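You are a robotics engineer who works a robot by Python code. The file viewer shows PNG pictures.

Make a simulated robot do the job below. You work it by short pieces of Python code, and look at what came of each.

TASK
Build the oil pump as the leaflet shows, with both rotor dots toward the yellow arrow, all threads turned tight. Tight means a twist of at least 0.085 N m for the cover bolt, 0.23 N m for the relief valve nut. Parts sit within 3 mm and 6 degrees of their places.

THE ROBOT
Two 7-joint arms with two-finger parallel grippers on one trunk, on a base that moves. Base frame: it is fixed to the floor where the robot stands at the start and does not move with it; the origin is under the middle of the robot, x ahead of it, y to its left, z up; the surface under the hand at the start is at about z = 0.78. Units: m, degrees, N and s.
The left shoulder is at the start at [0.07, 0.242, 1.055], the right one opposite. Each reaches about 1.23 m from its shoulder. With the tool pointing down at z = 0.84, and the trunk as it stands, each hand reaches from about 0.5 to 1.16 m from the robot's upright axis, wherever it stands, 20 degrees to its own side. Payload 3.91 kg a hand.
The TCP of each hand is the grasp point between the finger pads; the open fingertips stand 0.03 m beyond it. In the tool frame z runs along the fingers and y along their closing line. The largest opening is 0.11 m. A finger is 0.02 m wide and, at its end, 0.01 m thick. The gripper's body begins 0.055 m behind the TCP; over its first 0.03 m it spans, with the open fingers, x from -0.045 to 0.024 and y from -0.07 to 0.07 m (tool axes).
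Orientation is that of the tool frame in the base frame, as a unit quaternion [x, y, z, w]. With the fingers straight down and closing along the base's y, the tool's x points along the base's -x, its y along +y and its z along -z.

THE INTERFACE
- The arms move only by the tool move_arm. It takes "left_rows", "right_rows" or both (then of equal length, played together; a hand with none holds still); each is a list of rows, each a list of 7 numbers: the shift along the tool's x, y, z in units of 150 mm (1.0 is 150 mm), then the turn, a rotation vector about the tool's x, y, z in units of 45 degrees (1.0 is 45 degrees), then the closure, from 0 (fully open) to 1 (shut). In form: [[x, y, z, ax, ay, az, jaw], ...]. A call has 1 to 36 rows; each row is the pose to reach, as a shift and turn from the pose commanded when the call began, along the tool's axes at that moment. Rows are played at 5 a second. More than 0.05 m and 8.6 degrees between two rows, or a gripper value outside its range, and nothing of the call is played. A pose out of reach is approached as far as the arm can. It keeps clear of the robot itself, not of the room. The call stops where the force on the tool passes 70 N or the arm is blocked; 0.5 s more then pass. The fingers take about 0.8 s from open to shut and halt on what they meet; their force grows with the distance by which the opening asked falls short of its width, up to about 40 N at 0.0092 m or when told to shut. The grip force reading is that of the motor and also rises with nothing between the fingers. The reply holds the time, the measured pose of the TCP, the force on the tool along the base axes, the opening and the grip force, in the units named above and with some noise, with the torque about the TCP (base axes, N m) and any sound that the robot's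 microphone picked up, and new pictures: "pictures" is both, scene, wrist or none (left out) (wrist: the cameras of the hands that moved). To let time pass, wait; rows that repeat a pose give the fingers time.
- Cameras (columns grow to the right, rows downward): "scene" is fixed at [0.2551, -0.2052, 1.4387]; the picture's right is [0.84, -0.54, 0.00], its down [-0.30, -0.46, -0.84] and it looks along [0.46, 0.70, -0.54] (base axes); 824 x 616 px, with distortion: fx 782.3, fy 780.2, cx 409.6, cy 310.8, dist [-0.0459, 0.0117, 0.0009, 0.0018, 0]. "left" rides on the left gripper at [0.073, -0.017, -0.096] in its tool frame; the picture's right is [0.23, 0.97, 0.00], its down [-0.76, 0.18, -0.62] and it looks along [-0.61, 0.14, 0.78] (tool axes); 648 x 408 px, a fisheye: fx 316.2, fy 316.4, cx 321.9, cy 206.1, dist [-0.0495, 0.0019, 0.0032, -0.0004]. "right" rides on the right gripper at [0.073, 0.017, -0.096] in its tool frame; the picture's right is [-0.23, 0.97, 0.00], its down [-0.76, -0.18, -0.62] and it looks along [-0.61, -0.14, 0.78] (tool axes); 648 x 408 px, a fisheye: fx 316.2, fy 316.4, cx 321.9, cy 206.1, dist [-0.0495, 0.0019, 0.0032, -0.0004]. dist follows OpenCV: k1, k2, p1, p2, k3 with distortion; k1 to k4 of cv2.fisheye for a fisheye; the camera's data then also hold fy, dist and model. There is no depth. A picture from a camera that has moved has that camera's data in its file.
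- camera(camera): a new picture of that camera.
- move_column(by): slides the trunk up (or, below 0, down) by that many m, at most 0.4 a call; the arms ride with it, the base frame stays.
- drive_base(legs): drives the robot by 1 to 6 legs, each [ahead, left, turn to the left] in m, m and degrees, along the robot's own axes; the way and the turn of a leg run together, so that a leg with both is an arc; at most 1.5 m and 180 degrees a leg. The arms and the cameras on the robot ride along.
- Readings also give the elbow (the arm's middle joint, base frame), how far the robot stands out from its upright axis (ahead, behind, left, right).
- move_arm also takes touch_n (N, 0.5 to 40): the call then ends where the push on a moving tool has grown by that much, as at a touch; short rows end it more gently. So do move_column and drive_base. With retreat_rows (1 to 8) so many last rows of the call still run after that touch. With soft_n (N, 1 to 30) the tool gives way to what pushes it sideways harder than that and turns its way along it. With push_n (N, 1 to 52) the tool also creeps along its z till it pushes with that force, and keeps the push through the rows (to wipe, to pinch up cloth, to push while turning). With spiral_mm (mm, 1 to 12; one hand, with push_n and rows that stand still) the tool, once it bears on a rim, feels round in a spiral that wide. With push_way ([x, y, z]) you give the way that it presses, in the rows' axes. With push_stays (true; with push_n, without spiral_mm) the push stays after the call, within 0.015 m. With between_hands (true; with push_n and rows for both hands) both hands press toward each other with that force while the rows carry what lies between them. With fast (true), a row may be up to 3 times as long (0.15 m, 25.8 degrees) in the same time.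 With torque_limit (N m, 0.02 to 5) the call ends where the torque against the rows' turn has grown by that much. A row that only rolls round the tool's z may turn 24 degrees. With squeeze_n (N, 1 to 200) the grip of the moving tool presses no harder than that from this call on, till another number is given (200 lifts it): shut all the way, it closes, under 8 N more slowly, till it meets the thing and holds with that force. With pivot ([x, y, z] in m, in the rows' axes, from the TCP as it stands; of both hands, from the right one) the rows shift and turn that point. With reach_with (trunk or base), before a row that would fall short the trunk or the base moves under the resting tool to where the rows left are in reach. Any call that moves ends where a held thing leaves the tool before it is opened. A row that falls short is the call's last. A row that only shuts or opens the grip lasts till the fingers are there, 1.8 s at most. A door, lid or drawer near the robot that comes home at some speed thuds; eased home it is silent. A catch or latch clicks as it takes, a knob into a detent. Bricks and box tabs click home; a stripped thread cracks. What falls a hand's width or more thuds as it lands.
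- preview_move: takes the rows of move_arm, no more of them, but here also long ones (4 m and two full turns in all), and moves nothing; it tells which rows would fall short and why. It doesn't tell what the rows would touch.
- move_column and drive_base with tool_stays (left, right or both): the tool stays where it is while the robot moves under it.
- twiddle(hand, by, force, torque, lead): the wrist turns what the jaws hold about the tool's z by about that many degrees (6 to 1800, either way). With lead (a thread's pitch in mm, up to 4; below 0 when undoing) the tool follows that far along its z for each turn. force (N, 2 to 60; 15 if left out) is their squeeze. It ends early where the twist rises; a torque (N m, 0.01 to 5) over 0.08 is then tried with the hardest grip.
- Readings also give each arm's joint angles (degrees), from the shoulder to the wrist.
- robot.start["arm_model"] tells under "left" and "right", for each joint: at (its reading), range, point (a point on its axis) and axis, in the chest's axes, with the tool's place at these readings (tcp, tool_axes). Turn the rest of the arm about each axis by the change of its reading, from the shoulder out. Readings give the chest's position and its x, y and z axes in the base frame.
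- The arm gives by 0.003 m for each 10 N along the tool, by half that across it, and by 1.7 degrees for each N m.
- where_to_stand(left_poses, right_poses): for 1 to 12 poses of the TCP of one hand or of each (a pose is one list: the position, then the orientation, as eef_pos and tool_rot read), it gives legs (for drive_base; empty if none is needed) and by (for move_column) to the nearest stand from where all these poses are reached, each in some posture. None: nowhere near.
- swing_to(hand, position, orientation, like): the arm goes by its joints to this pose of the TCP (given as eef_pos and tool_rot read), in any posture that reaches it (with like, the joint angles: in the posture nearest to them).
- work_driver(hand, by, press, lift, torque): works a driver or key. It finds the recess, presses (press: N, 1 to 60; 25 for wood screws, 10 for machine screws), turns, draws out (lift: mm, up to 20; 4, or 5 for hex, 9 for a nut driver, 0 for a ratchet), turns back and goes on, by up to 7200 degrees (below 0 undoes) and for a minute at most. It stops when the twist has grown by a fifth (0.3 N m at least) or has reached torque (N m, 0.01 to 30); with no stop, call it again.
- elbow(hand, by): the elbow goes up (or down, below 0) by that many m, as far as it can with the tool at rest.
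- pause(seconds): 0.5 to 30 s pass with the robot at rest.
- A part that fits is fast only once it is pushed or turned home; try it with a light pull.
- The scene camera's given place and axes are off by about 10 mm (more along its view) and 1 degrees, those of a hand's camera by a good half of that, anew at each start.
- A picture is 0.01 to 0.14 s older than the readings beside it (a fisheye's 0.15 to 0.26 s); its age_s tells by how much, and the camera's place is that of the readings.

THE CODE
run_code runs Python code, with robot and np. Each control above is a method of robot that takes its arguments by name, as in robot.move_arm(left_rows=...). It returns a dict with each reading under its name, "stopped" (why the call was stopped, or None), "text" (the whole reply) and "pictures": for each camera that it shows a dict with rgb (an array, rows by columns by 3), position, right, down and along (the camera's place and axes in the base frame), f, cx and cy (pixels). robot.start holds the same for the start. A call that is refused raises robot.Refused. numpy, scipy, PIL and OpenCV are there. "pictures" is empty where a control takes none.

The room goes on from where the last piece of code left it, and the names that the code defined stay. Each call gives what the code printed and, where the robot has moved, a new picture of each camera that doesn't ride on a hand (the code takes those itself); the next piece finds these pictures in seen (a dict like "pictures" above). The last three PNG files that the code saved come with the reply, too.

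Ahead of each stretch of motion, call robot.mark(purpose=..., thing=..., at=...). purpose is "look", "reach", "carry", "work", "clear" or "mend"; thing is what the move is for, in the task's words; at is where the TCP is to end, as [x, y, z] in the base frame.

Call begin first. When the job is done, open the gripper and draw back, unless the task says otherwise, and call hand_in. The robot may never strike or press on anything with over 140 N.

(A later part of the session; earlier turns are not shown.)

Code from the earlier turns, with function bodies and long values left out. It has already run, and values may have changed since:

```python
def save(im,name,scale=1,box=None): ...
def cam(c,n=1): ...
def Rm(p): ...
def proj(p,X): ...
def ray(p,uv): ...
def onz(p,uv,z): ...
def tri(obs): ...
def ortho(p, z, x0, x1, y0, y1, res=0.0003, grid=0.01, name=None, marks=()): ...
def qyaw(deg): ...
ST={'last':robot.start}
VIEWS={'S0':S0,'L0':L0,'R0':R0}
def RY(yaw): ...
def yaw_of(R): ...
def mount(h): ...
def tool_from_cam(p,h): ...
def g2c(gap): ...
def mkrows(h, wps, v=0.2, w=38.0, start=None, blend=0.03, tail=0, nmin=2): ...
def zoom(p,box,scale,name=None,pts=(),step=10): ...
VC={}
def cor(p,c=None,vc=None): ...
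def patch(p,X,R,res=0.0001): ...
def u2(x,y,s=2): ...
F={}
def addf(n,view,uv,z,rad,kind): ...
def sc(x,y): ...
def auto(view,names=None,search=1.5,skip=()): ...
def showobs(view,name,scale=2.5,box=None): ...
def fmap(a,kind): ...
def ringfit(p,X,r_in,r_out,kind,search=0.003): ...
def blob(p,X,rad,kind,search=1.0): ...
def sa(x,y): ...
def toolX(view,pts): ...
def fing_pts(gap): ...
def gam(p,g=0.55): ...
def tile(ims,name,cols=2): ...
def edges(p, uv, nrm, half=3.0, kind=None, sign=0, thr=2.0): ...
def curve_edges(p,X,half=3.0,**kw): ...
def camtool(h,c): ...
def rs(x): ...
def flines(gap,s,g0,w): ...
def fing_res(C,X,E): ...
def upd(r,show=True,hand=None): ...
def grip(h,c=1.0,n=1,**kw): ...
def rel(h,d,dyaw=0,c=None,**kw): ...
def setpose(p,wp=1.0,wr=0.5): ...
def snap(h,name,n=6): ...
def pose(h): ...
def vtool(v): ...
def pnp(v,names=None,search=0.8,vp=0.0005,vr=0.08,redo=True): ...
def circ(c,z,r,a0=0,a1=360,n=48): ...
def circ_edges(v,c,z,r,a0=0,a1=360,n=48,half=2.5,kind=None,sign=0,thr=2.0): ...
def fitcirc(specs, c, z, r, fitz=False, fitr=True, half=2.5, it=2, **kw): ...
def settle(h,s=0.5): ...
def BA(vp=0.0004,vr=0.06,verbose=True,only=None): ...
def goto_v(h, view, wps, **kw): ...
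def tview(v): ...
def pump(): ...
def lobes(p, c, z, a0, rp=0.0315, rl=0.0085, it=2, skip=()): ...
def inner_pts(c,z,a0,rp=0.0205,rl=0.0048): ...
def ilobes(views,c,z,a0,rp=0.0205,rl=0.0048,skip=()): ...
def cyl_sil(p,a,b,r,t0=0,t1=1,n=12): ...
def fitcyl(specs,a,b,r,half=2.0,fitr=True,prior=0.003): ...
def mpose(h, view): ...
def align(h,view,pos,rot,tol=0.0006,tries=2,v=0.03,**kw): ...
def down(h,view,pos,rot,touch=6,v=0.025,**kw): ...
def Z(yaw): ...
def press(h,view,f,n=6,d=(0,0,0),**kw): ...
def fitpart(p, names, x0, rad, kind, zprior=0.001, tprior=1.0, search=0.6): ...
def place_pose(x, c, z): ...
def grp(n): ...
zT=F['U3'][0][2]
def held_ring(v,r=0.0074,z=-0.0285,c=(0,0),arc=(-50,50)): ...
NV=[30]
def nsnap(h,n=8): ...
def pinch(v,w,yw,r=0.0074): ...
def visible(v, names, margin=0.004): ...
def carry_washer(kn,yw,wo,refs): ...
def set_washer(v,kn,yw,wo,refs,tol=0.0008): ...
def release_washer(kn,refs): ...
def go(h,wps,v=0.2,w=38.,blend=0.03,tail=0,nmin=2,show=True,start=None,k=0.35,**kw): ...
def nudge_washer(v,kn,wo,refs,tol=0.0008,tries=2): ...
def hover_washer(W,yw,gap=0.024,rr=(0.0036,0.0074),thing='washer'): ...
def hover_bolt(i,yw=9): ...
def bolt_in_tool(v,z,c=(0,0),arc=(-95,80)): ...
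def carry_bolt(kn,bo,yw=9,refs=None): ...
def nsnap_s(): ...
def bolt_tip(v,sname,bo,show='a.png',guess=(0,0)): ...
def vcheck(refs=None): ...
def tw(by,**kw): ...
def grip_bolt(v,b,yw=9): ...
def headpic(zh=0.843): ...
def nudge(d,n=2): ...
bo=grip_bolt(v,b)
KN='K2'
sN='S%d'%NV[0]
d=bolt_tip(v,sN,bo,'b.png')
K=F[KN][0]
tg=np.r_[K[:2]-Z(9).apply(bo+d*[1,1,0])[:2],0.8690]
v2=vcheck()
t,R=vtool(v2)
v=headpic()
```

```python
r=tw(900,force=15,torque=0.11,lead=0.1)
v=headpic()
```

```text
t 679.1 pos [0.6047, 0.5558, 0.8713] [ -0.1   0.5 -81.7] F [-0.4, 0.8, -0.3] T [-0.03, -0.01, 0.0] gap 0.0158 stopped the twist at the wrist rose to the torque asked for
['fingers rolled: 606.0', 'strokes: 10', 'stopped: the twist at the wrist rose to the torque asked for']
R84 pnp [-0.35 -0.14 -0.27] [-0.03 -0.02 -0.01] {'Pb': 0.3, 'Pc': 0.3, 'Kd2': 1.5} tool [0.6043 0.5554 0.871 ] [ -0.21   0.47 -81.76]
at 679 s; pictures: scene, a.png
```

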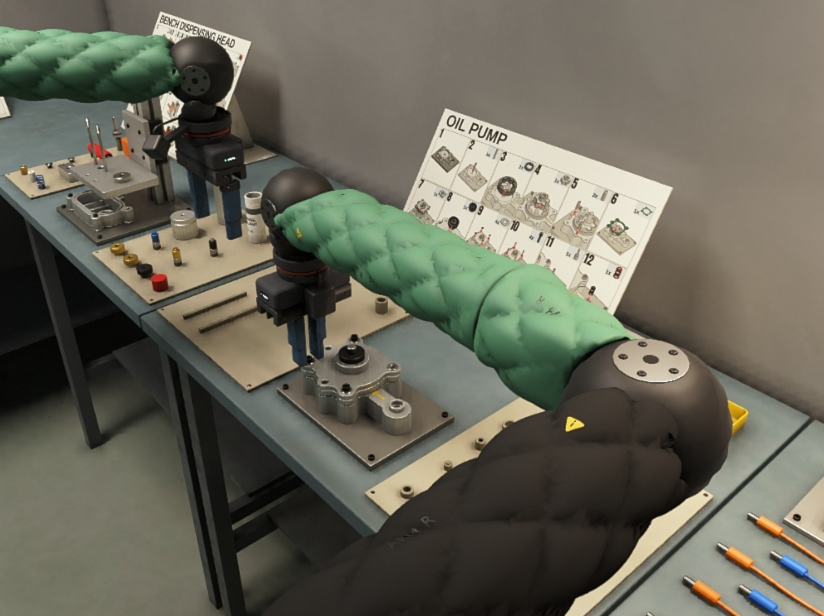

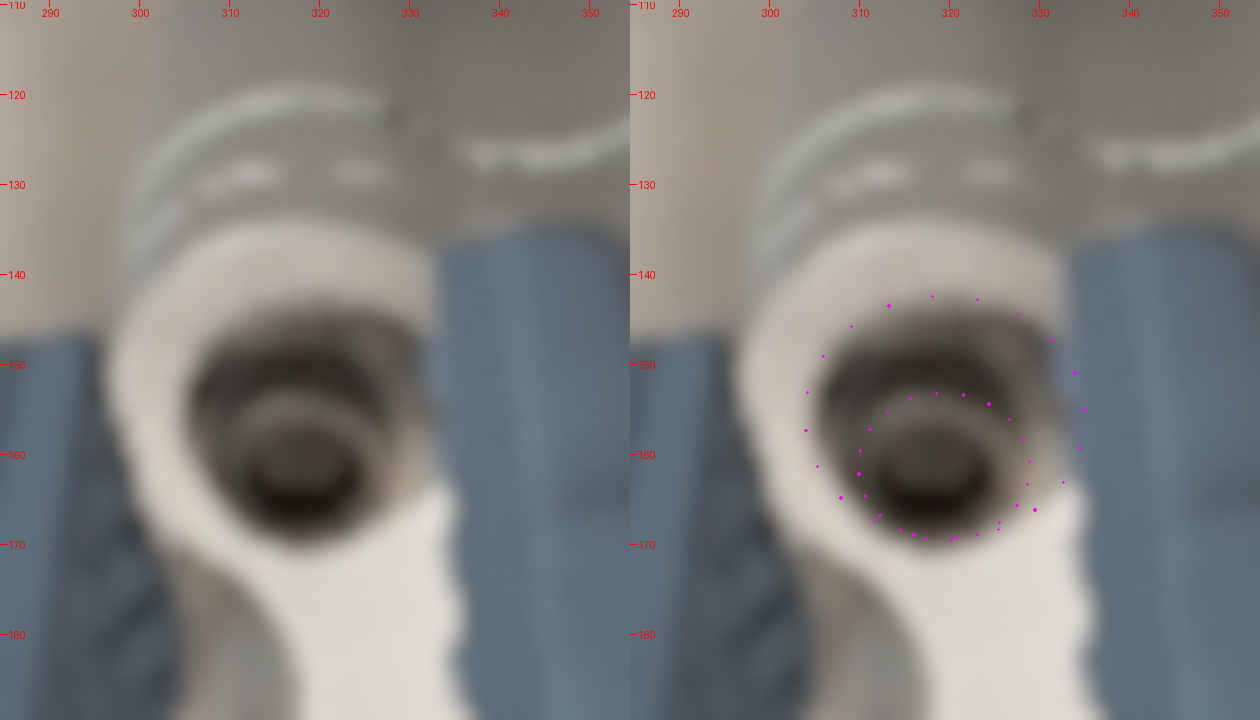

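```python
v,b=hover_bolt(0)
print(b, mpose('right',v)[0])
save(VIEWS[v],'b.png')
```

```text
settled right [0.754  0.1992 0.8543] [-0.13  0.02  9.18] F [0.0, -0.9, -0.2] T [0.0, 0.01, 0.03] gap 0.0209 0.2
R85 pnp [ 0.03 -0.15 -0.19] [-0.01  0.   -0.  ] {'Pd': 0.0} tool [0.754  0.199  0.8541] [-0.14  0.02  9.17]
circle [0.75505 0.19967 0.8138  0.0044 ] n 30 mad mm 0.045
from map [ 0.3 -0.2]
[0.75504731 0.19966691 0.8138     0.00440003] [0.75403975 0.19901497 0.85410916]
at 683 s; pictures: scene, a.png, b.png
```

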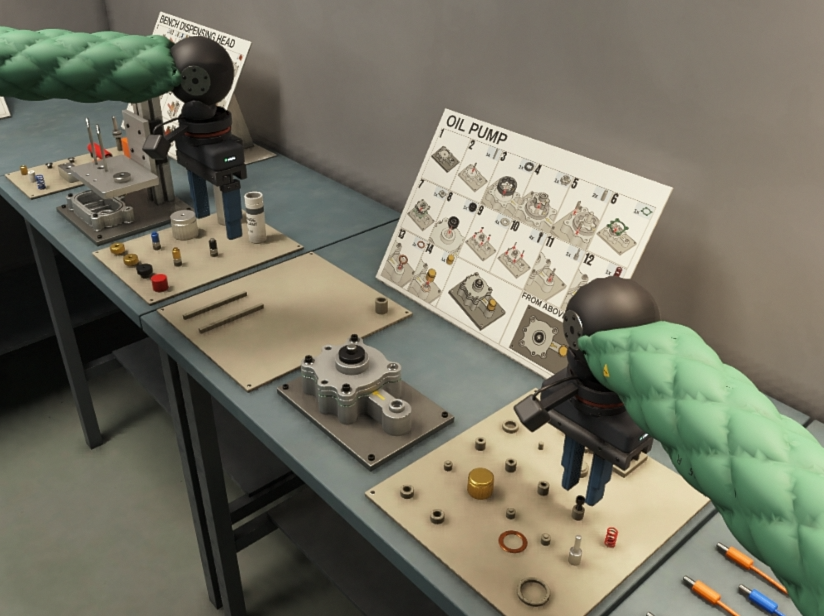

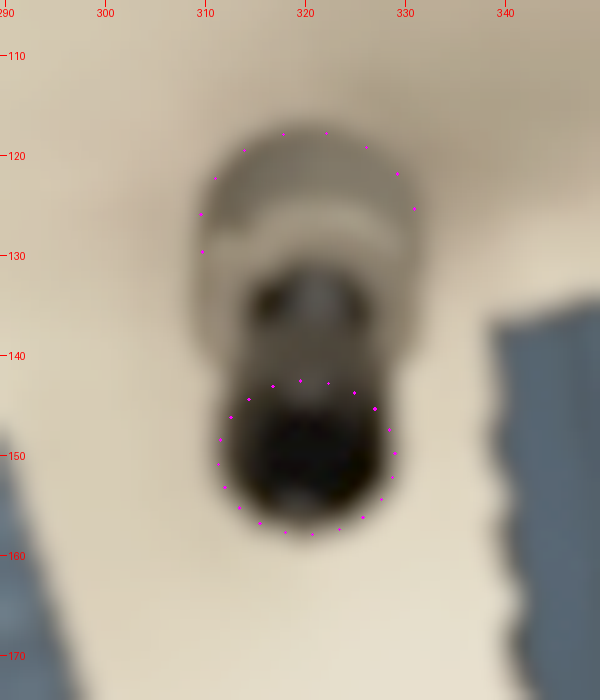

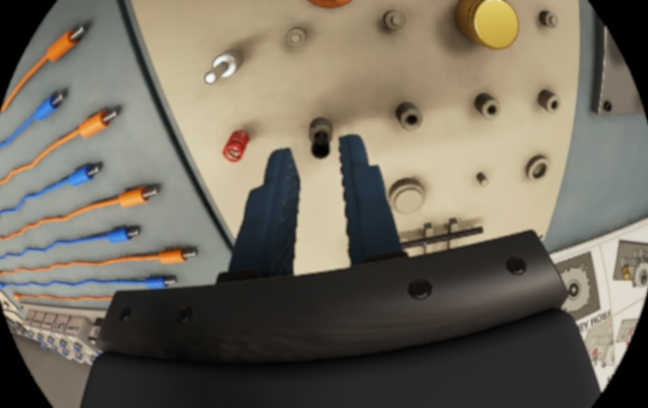

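```python
vB0=v
bo=grip_bolt(v,b); print(bo)
```

```text
circle [-0.00015  0.00006 -0.025    0.0044 ] n 29 mad mm 0.049
z err 0.1 F [0.2, -0.7, -0.5]
right t=685.9 [0.7554, 0.199, 0.8395] rpy [-0.22  0.13  9.17] F [-0.9, 0.0, 1.6] T [0.01, 0.0, 0.01] gap 0.0083 gf 27.2 J [89.1, 29.0, -91.2, 103.8, -91.6, 88.4, -114.5] stop: None
    ["right joints allow a turn about the tool's z of: [290.0, -50.0]"]
z err 0.6
circle [-0.0001  -0.00013 -0.02549  0.0044 ] n 12 mad mm 0.105
[-0.0000981   0.         -0.02508565]
at 686 s; pictures: scene, a.png
```

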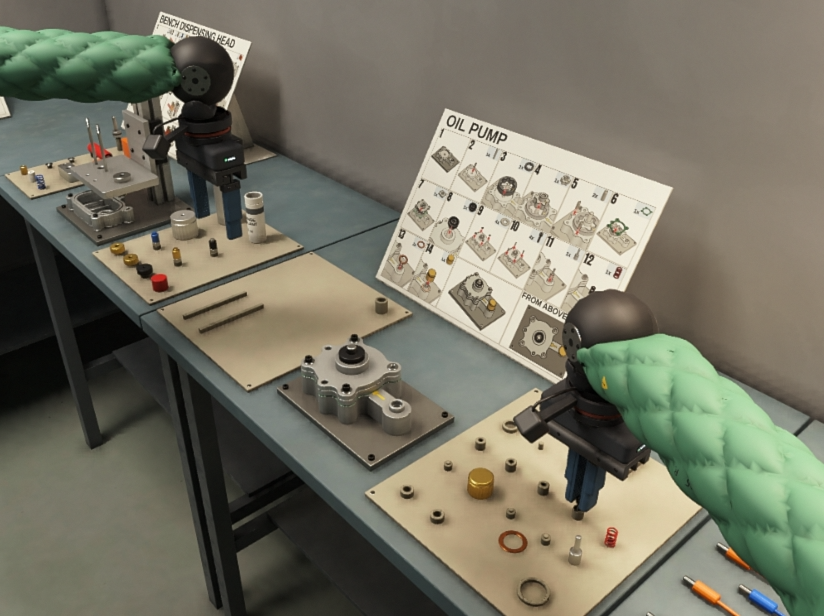

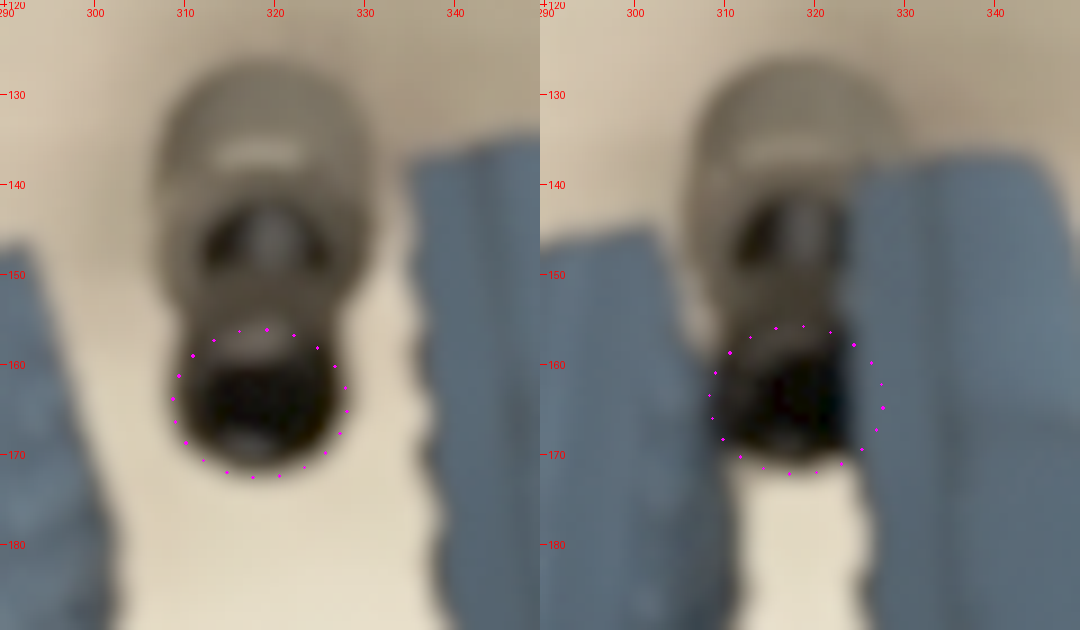

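```python
KN='K4'
v=carry_bolt(KN,bo); sN='S%d'%NV[0]; vK4=v
d=bolt_tip(v,sN,bo,'b.png')
```

```text
settled right [0.6926 0.4881 0.8955] [-0.19  0.1   9.17] F [0.0, -0.6, 0.1] T [0.02, -0.01, 0.02] gap 0.0083 27.5
R88 pnp [-0.67  0.25  0.21] [ 0.03 -0.    0.09] {'Pc': 7.2, 'Pd': 0.4, 'Kd2': 0.1, 'cu': 0.2} tool [0.6919 0.4886 0.8957] [-0.16  0.1   9.26]
off mm [ 0.   0.4 -0.5]
tip lean mm [ 0.  -0.6] score 156.8
at 690 s; pictures: scene, a.png, b.png
```

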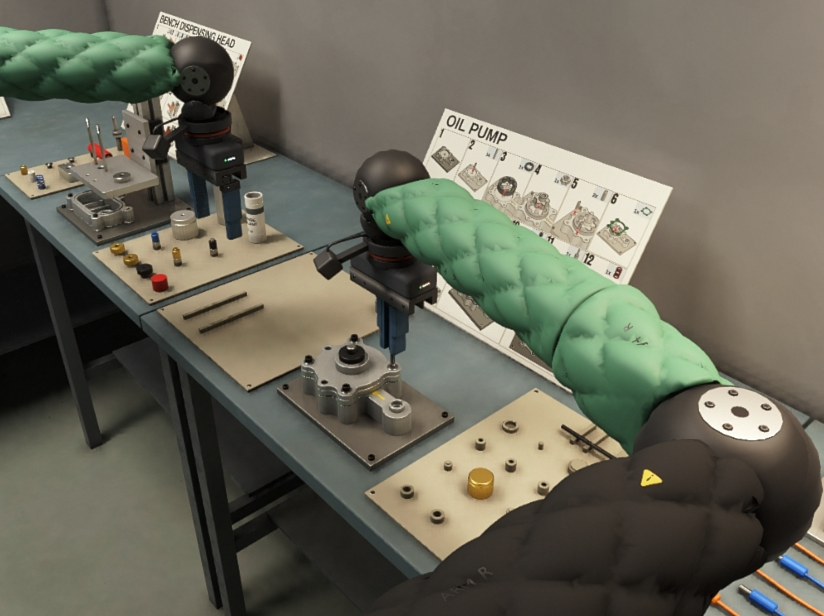

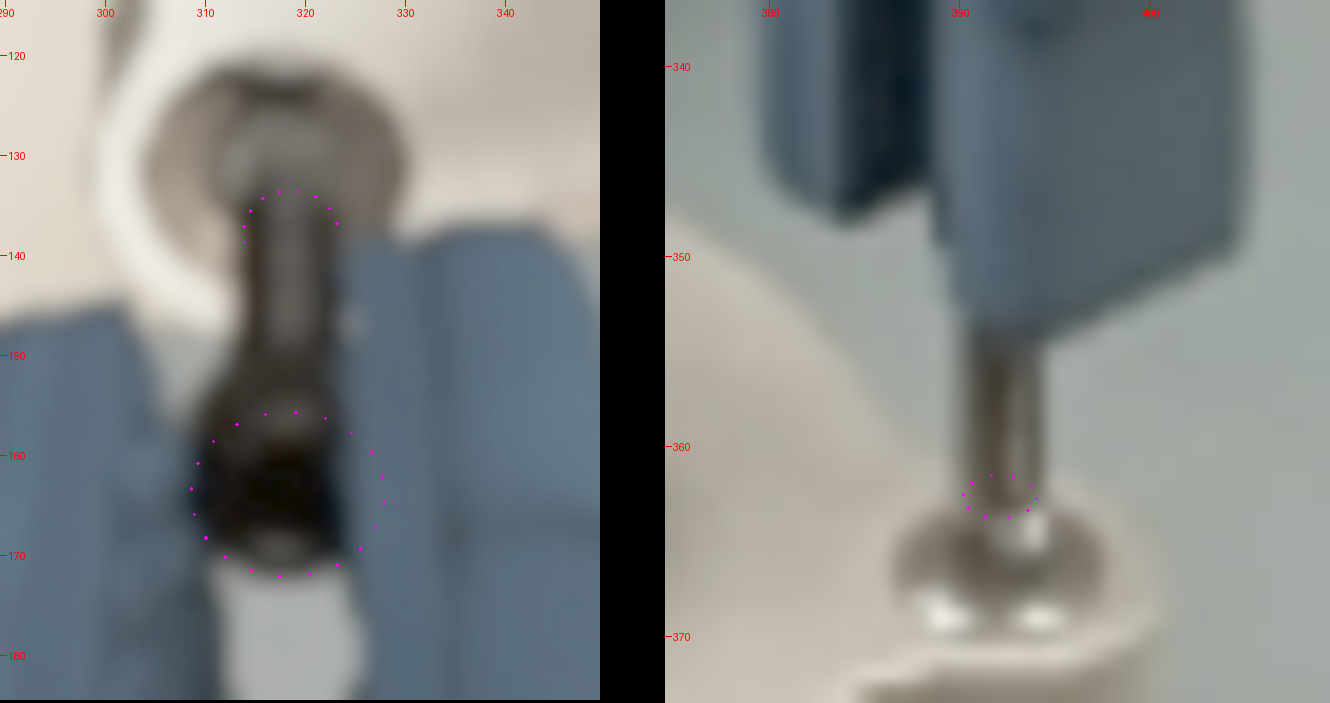

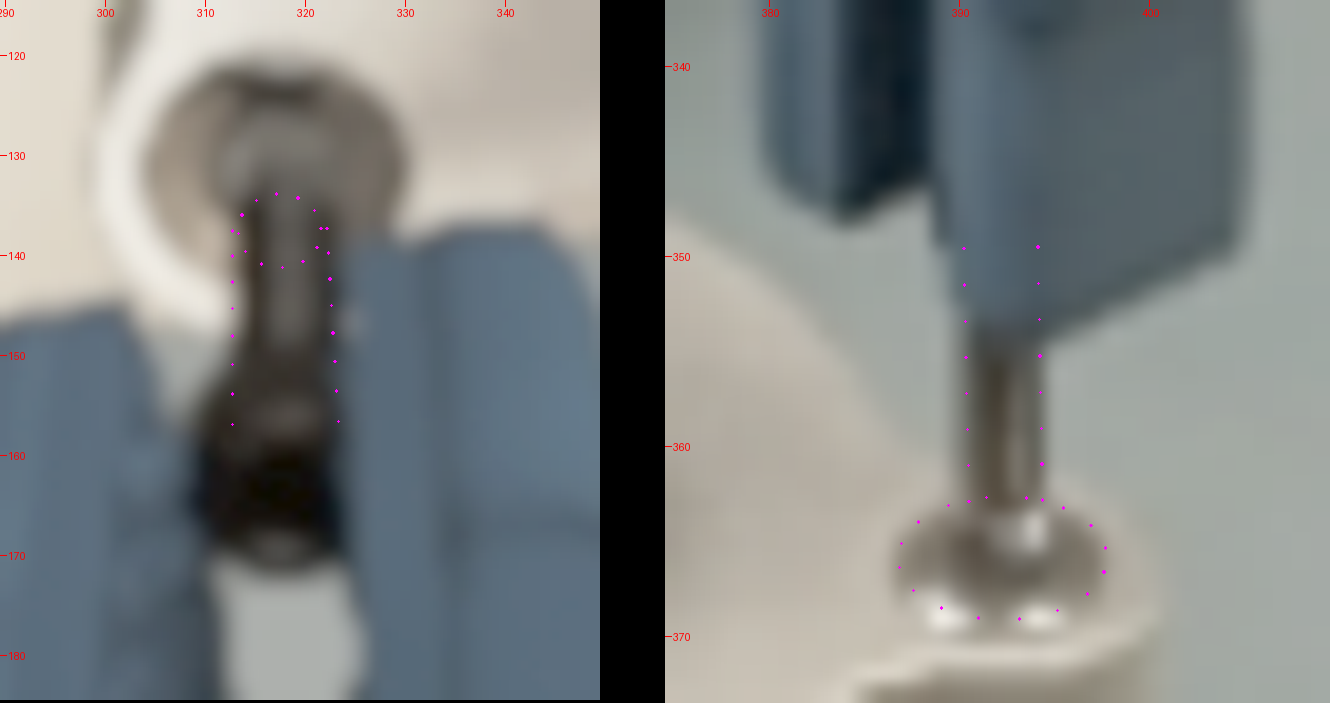

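```python
K=F[KN][0]
tg=np.r_[K[:2]-Z(9).apply(bo+d*[0.5,0.5,0])[:2],0.8695]
p=down('right',v,tg,9,touch=4,v=0.02)
v2=vcheck(['Pa','Pb','Pd','Kd1','Kd2','cu']); t,R=vtool(v2); print('head z',t[2]+bo[2],'off',np.round((t-tg)*1e3,1), ST['last']['right_eef_pos'])
zoom(gam(VIEWS[v2],0.55),(285,110,355,190),9,'a.png',proj(cor(v2),circ(K,0.838,0.0074,n=20)))
```

```text
down to [0.6925 0.4878 0.8728] [-0.12  0.17  9.28] F [-1.7, -0.8, -0.6] T [-0.04, 0.07, -0.01] gap 0.0083 | stopped in row 9 (right hand): the force on the tool changed by as much as  []
R90 pnp [-0.65  0.78  0.21] [ 0.02 -0.02  0.06] {'Pd': 0.2, 'Kd2': 0.2, 'cu': 0.1} tool [0.6926 0.4883 0.8728] [-0.12  0.16  9.25]
head z 0.847703997224484 off [ 0.7 -0.2  3.3] [0.6932, 0.4873, 0.8725]
at 692 s; pictures: scene, a.png
```

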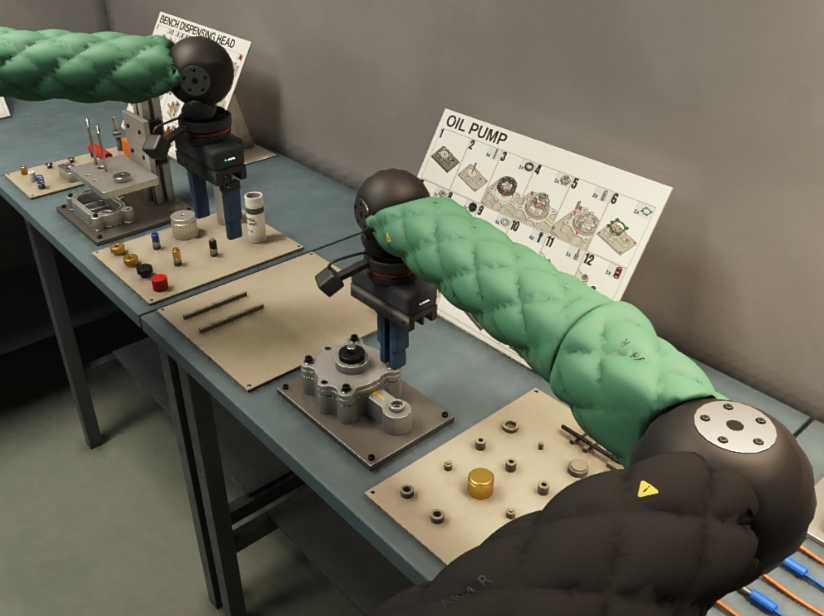

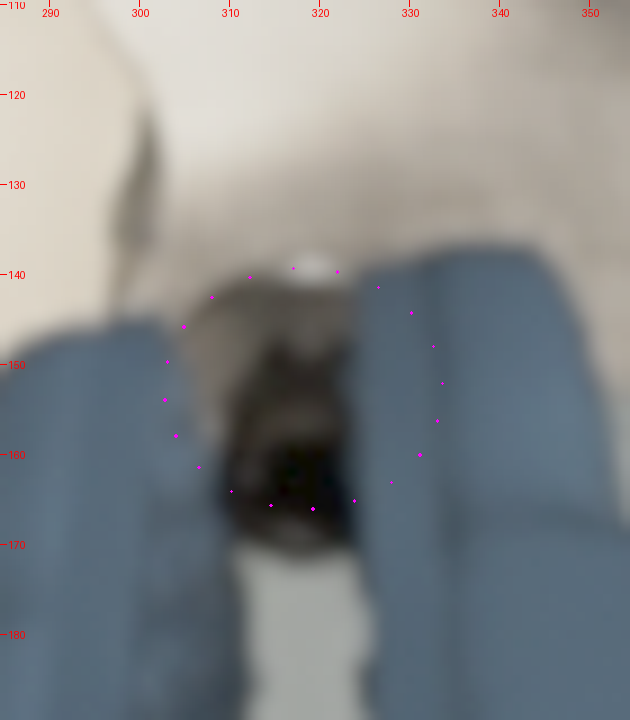

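```python
robot.mark(purpose='work',thing='cover bolt',at=[K[0],K[1],0.869])
r=tw(1800,force=15,torque=0.11,lead=0.8)
v=headpic()
```

```text
t 756.6 pos [0.6928, 0.4896, 0.8704] [  0.5  -0.2 117.9] F [-0.5, 0.0, 0.1] T [0.01, 0.02, 0.01] gap 0.0159 stopped None
['fingers rolled: 1330.0', 'strokes: 8']
R91 pnp [-0.85  0.19  0.49] [ 0.    0.02 -0.  ] {'Pa': 0.1} tool [0.6919 0.4896 0.8711] [  0.56  -0.2  117.89]
at 757 s; pictures: scene, a.png
```

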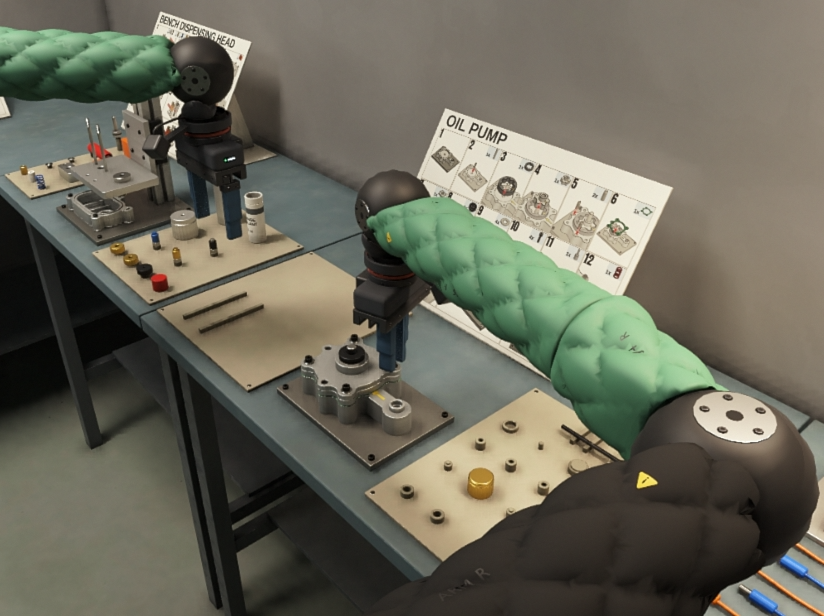

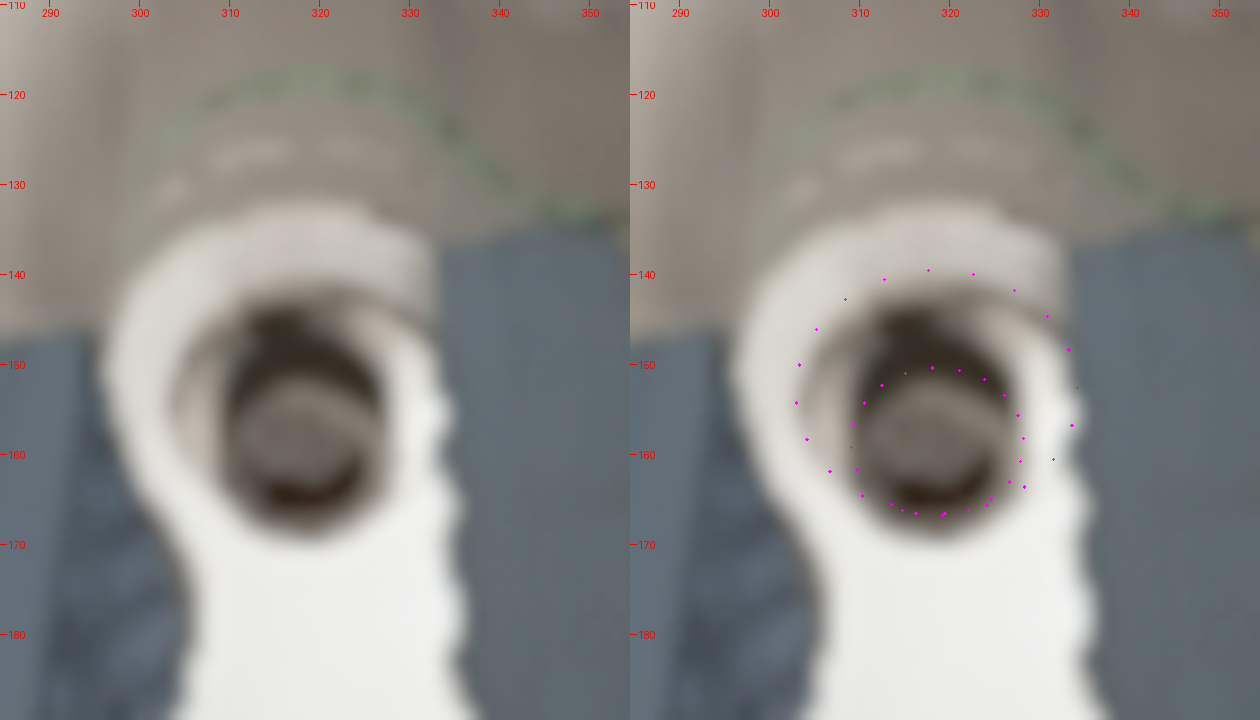

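```python
r=tw(900,force=15,torque=0.11,lead=0.8)
v=headpic()
```

```text
t 776.5 pos [0.6929, 0.4892, 0.8706] [  -0.1   -0.5 -130.1] F [0.1, -0.4, 0.7] T [-0.01, -0.02, -0.01] gap 0.015 stopped the twist at the wrist rose to the torque asked for
['fingers rolled: 111.0', 'strokes: 3', 'stopped: the twist at the wrist rose to the torque asked for']
R92 pnp [-0.52 -0.3   0.02] [-0.04  0.01 -0.06] {'Pd': 0.2, 'Kd2': 0.2} tool [0.6924 0.4886 0.8708] [  -0.12   -0.48 -130.12]
at 776 s; pictures: scene, a.png
```

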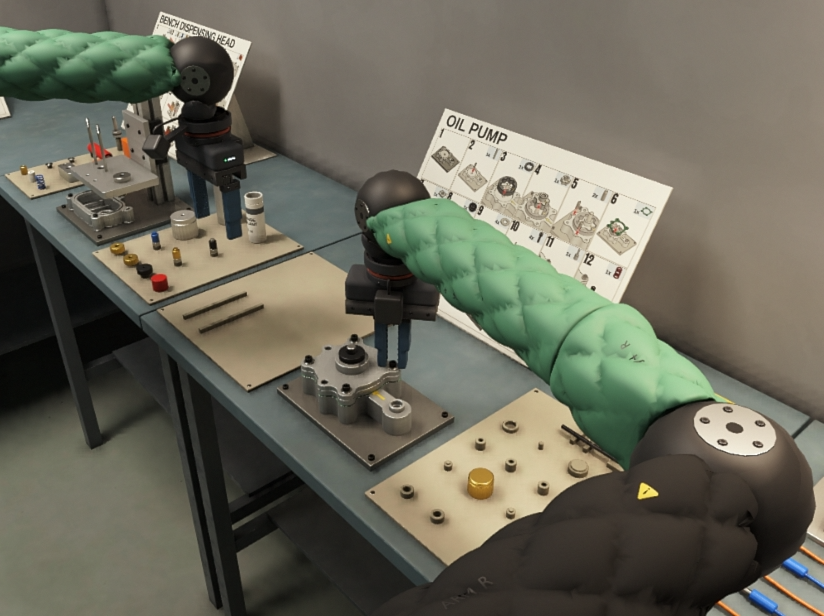

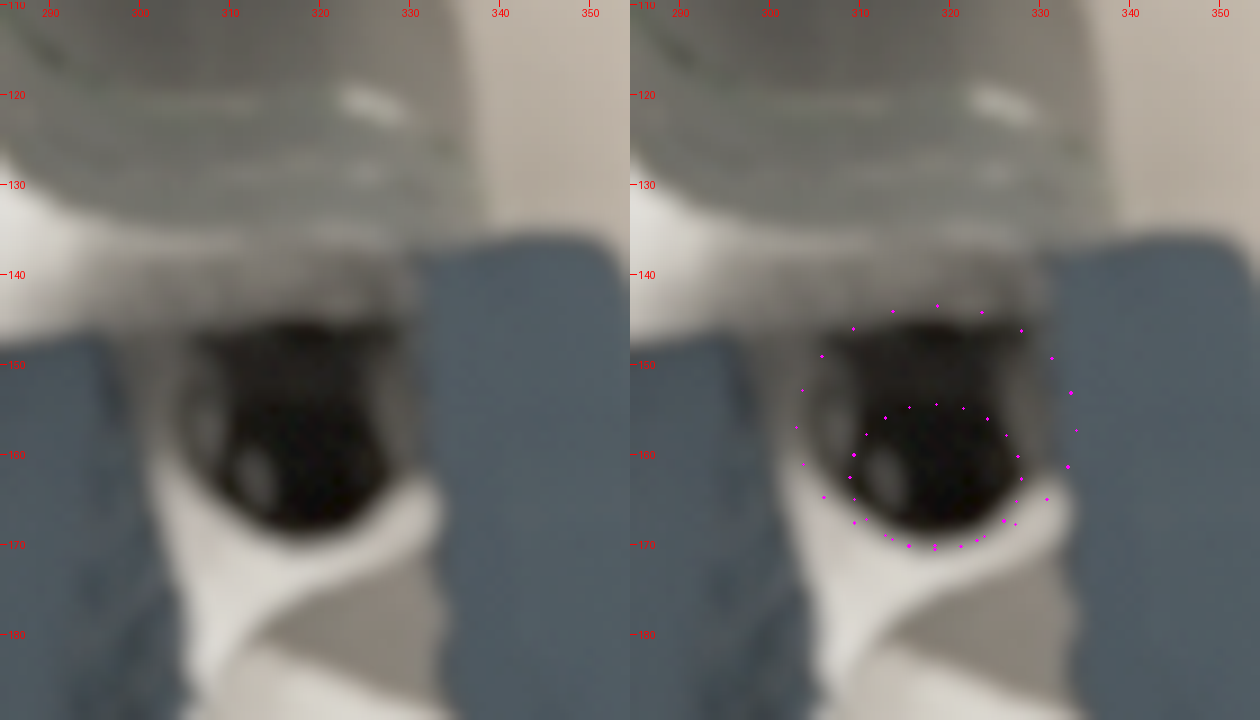

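```python
P0=np.array([0.71,0.155,0.80])
def around(vn,X,w=30,h=35,s=8,pts=None,g=0.6):
    p=cor(vn); u=proj(p,np.array(X,float)).astype(int)
    return zoom(gam(p,g),(max(0,u[0]-w),max(0,u[1]-h),u[0]+w,u[1]+h),s,None,[] if pts is None else proj(p,pts))
print([k for k in VIEWS])
tile([around('R85',P0),around('R86',P0),around('R39',P0),around('S1',P0,15,18,15)],'a.png',2)
```

```text
['S0', 'L0', 'R0', 'L1', 'R1', 'L2', 'L2b', 'S1', 'L3', 'L4', 'L5', 'L6', 'L7', 'L8', 'L9', 'L10', 'S2', 'L11', 'L12', 'L13', 'L14', 'L15', 'L16', 'R2', 'S3', 'L17', 'L18', 'L19', 'S4', 'R3', 'R4', 'R5', 'R6', 'R7', 'S5', 'R8', 'R9', 'R10', 'R11', 'R12', 'S6', 'L20', 'L21', 'L22', 'L23', 'S7', 'L24', 'S8', 'L25', 'L26', 'L27', 'L28', 'S9', 'R13', 'S10', 'L29', 'R14', 'R15', 'R16', 'R17', 'S11', 'L30', 'R18', 'R19', 'R20', 'R21', 'R22', 'R23', 'S12', 'R31', 'R32', 'R33', 'R34', 'R35', 'R36', 'R37', 'R38', 'R39', 'R40', 'R41', 'R42', 'R43', 'R44', 'R45', 'R46', 'R47', 'R48', 'R49', 'R50', 'R51', 'R52', 'R53', 'R54', 'R55', 'S56', 'R57', 'R58', 'R59', 'S60', 'R61', 'R62', 'R63', 'R64', 'R65', 'R66', 'R67', 'R68', 'R69', 'R70', 'R71', 'S72', 'R73', 'R74', 'R75', 'R76', 'R77', 'R78', 'R79', 'R80', 'S81', 'R82', 'R83', 'R84', 'R85', 'R86', 'R87', 'R88', 'S89', 'R90', 'R91', 'R92']
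at 776 s; pictures: a.png
```

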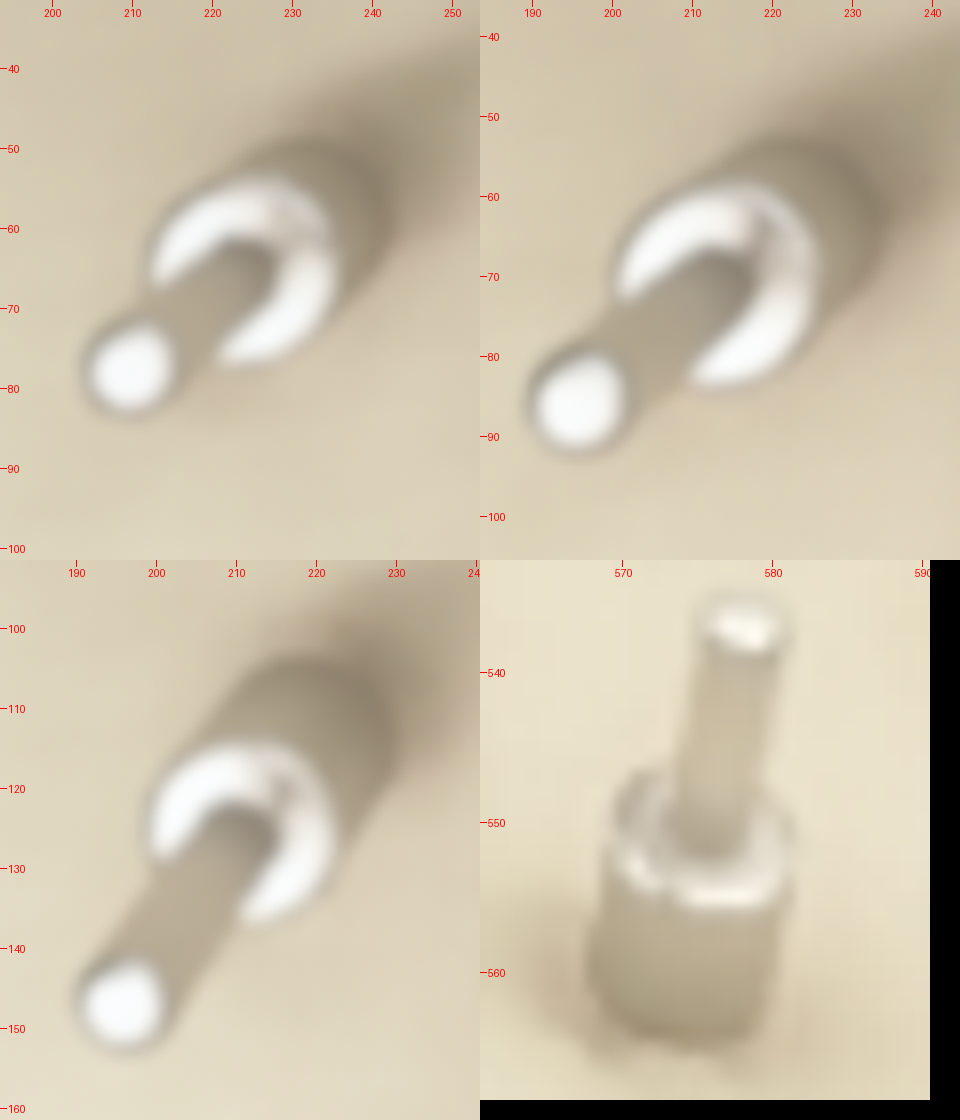

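```python
for k in ('R85','R86','R39'): print(k, np.round(VC.get(k,np.zeros(6))*1e3,2))
top=tri([(cor('R85'),(209.7,77.6)),(cor('R39'),(195.7,147.0)),(cor('S1'),(578,536.8))]); print(top)
```

```text
R85 [ 0.03 -0.15 -0.19 -0.26  0.02 -0.05]
R86 [0. 0. 0. 0. 0. 0.]
R39 [0. 0. 0. 0. 0. 0.]
(array([0.70861148, 0.15503556, 0.82299152]), [array([-0.3, -0.3]), array([0.3, 0.2]), array([0.1, 0. ])])
at 776 s; pictures: none, as the robot has not moved
```

```python
PT=top[0]
sh=tri([(cor('R85'),(223.6,65.7)),(cor('R39'),(210.6,125.6)),(cor('S1'),(575.5,551.5))]); print(sh)
x1,_=fitcirc([('R85',0,360),('R39',0,360)],PT,0.8005,0.006,fitz=True,half=2.0)
pts=np.r_[circ(PT,PT[2],0.003,n=12),circ(PT,0.8005,0.006,n=20),circ(PT,zT,0.006,n=20)]
tile([around('R85',P0,pts=pts),around('R39',P0,pts=pts),around('S1',P0,15,18,15,pts=pts)],'a.png',3)
S0_=np.array([0.757,0.148,0.797])
tile([around('R85',S0_),around('R86',S0_),around('R39',S0_),around('S1',S0_,15,18,15)],'b.png',2)
RB0=np.array([0.662,0.433,0.825])
tile([around('R66',RB0,45,45,6),around('R88',RB0,45,45,6),around('R21',RB0,45,45,6),around('R91',RB0,45,45,6),around('R18',RB0,45,45,6),around('S89',RB0,22,22,12)],'c.png',3)
```

```text
(array([0.70878538, 0.15492026, 0.8007595 ]), [array([-0.2, -0.2]), array([0.2, 0.2]), array([-0.,  0.])])
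circle [0.70895 0.15489 0.79987 0.00583] n 97 mad mm 0.205
at 776 s; pictures: a.png, b.png, c.png
```

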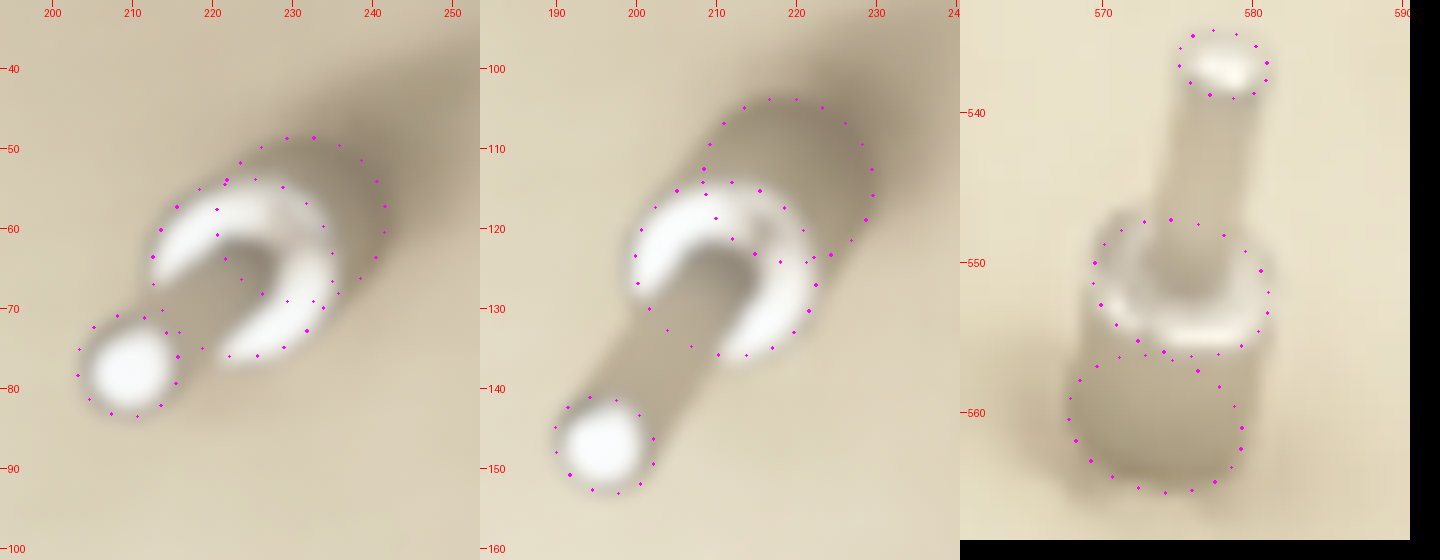

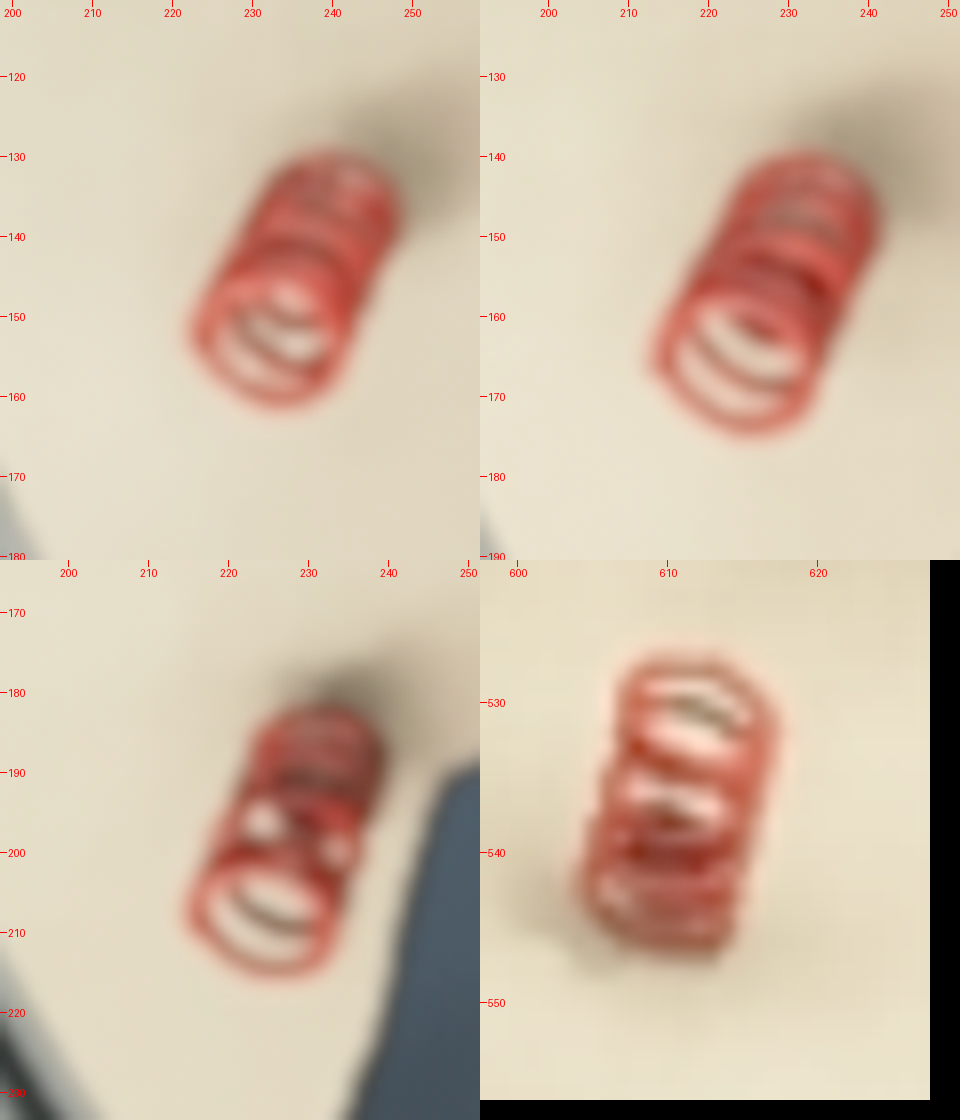

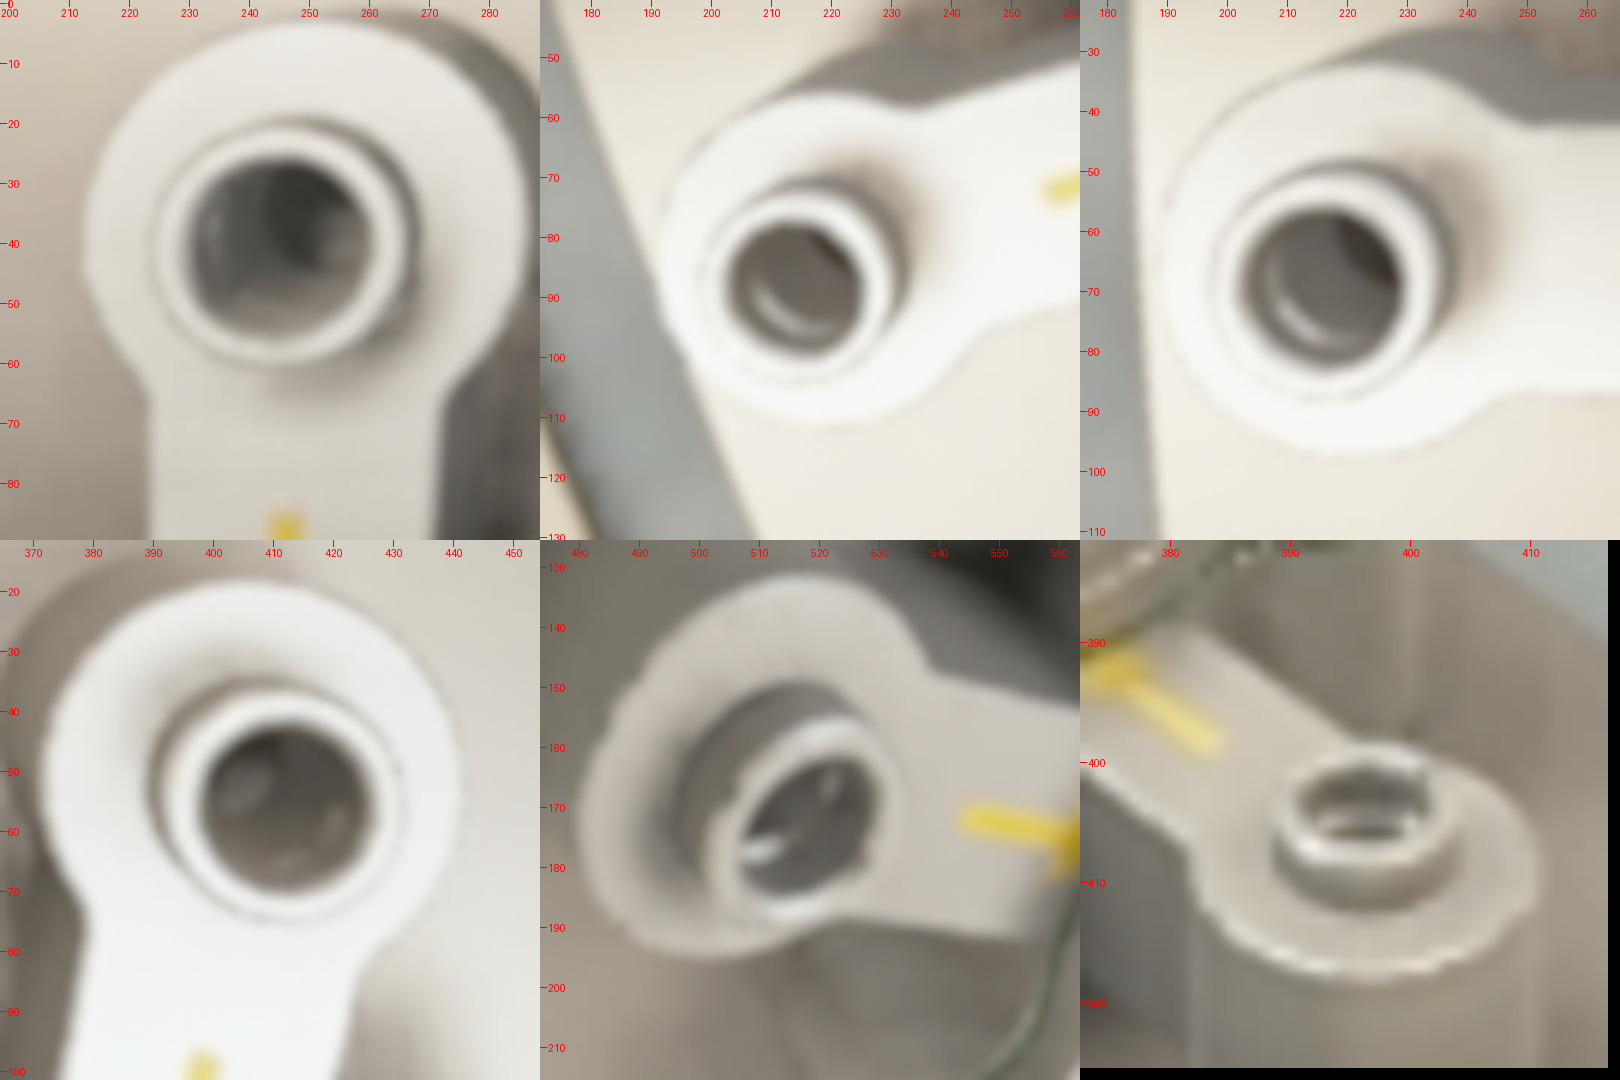

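```python
rb=tri([(cor('R88'),(213.7,88.6)),(cor('R21'),(216,69.5)),(cor('R18'),(518,173.5)),(cor('S89'),(396.2,403.2)),(cor('R91'),(412,56.3))]); print(rb)
RB=rb[0]
xr,_=fitcirc([('R88',0,360),('R21',0,360),('R18',0,360),('R91',0,360),('S89',0,360)],RB,RB[2],0.0072,fitz=True,half=2.0,kind='bright',sign=1)
pts=np.r_[circ(xr,xr[2],xr[3],n=20),circ(xr,xr[2],0.0093,n=20),circ(xr,0.8192,0.0093,n=20),circ(xr,0.8192,0.0175,n=24)]
tile([around('R66',RB0,45,45,6,pts),around('R88',RB0,45,45,6,pts),around('R21',RB0,45,45,6,pts),around('R91',RB0,45,45,6,pts),around('R18',RB0,45,45,6,pts),around('S89',RB0,22,22,12,pts)],'c.png',3)
sp=tri([(cor('R85'),(232,153.7)),(cor('R39'),(224.3,208.8)),(cor('S1'),(612,530.7))]); print(sp)
SP=sp[0]
pts=np.r_[circ(SP,SP[2],0.0055,n=16),circ(SP,zT,0.0055,n=16)]
tile([around('R85',S0_,pts=pts),around('R39',S0_,pts=pts),around('S1',S0_,15,18,15,pts=pts)],'b.png',3)
```

```text
(array([0.6625431 , 0.43120868, 0.82722488]), [array([0.3, 0.4]), array([ 0.4, -0.4]), array([1.1, 0.3]), array([0.1, 0.2]), array([ 0.1, -1.2])])
circle [0.66249 0.43109 0.8271  0.00691] n 281 mad mm 0.257
(array([0.75666799, 0.15165805, 0.80646811]), [array([-0.1, -0.3]), array([0.2, 0.4]), array([-0. ,  0.1])])
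at 776 s; pictures: c.png, b.png
```

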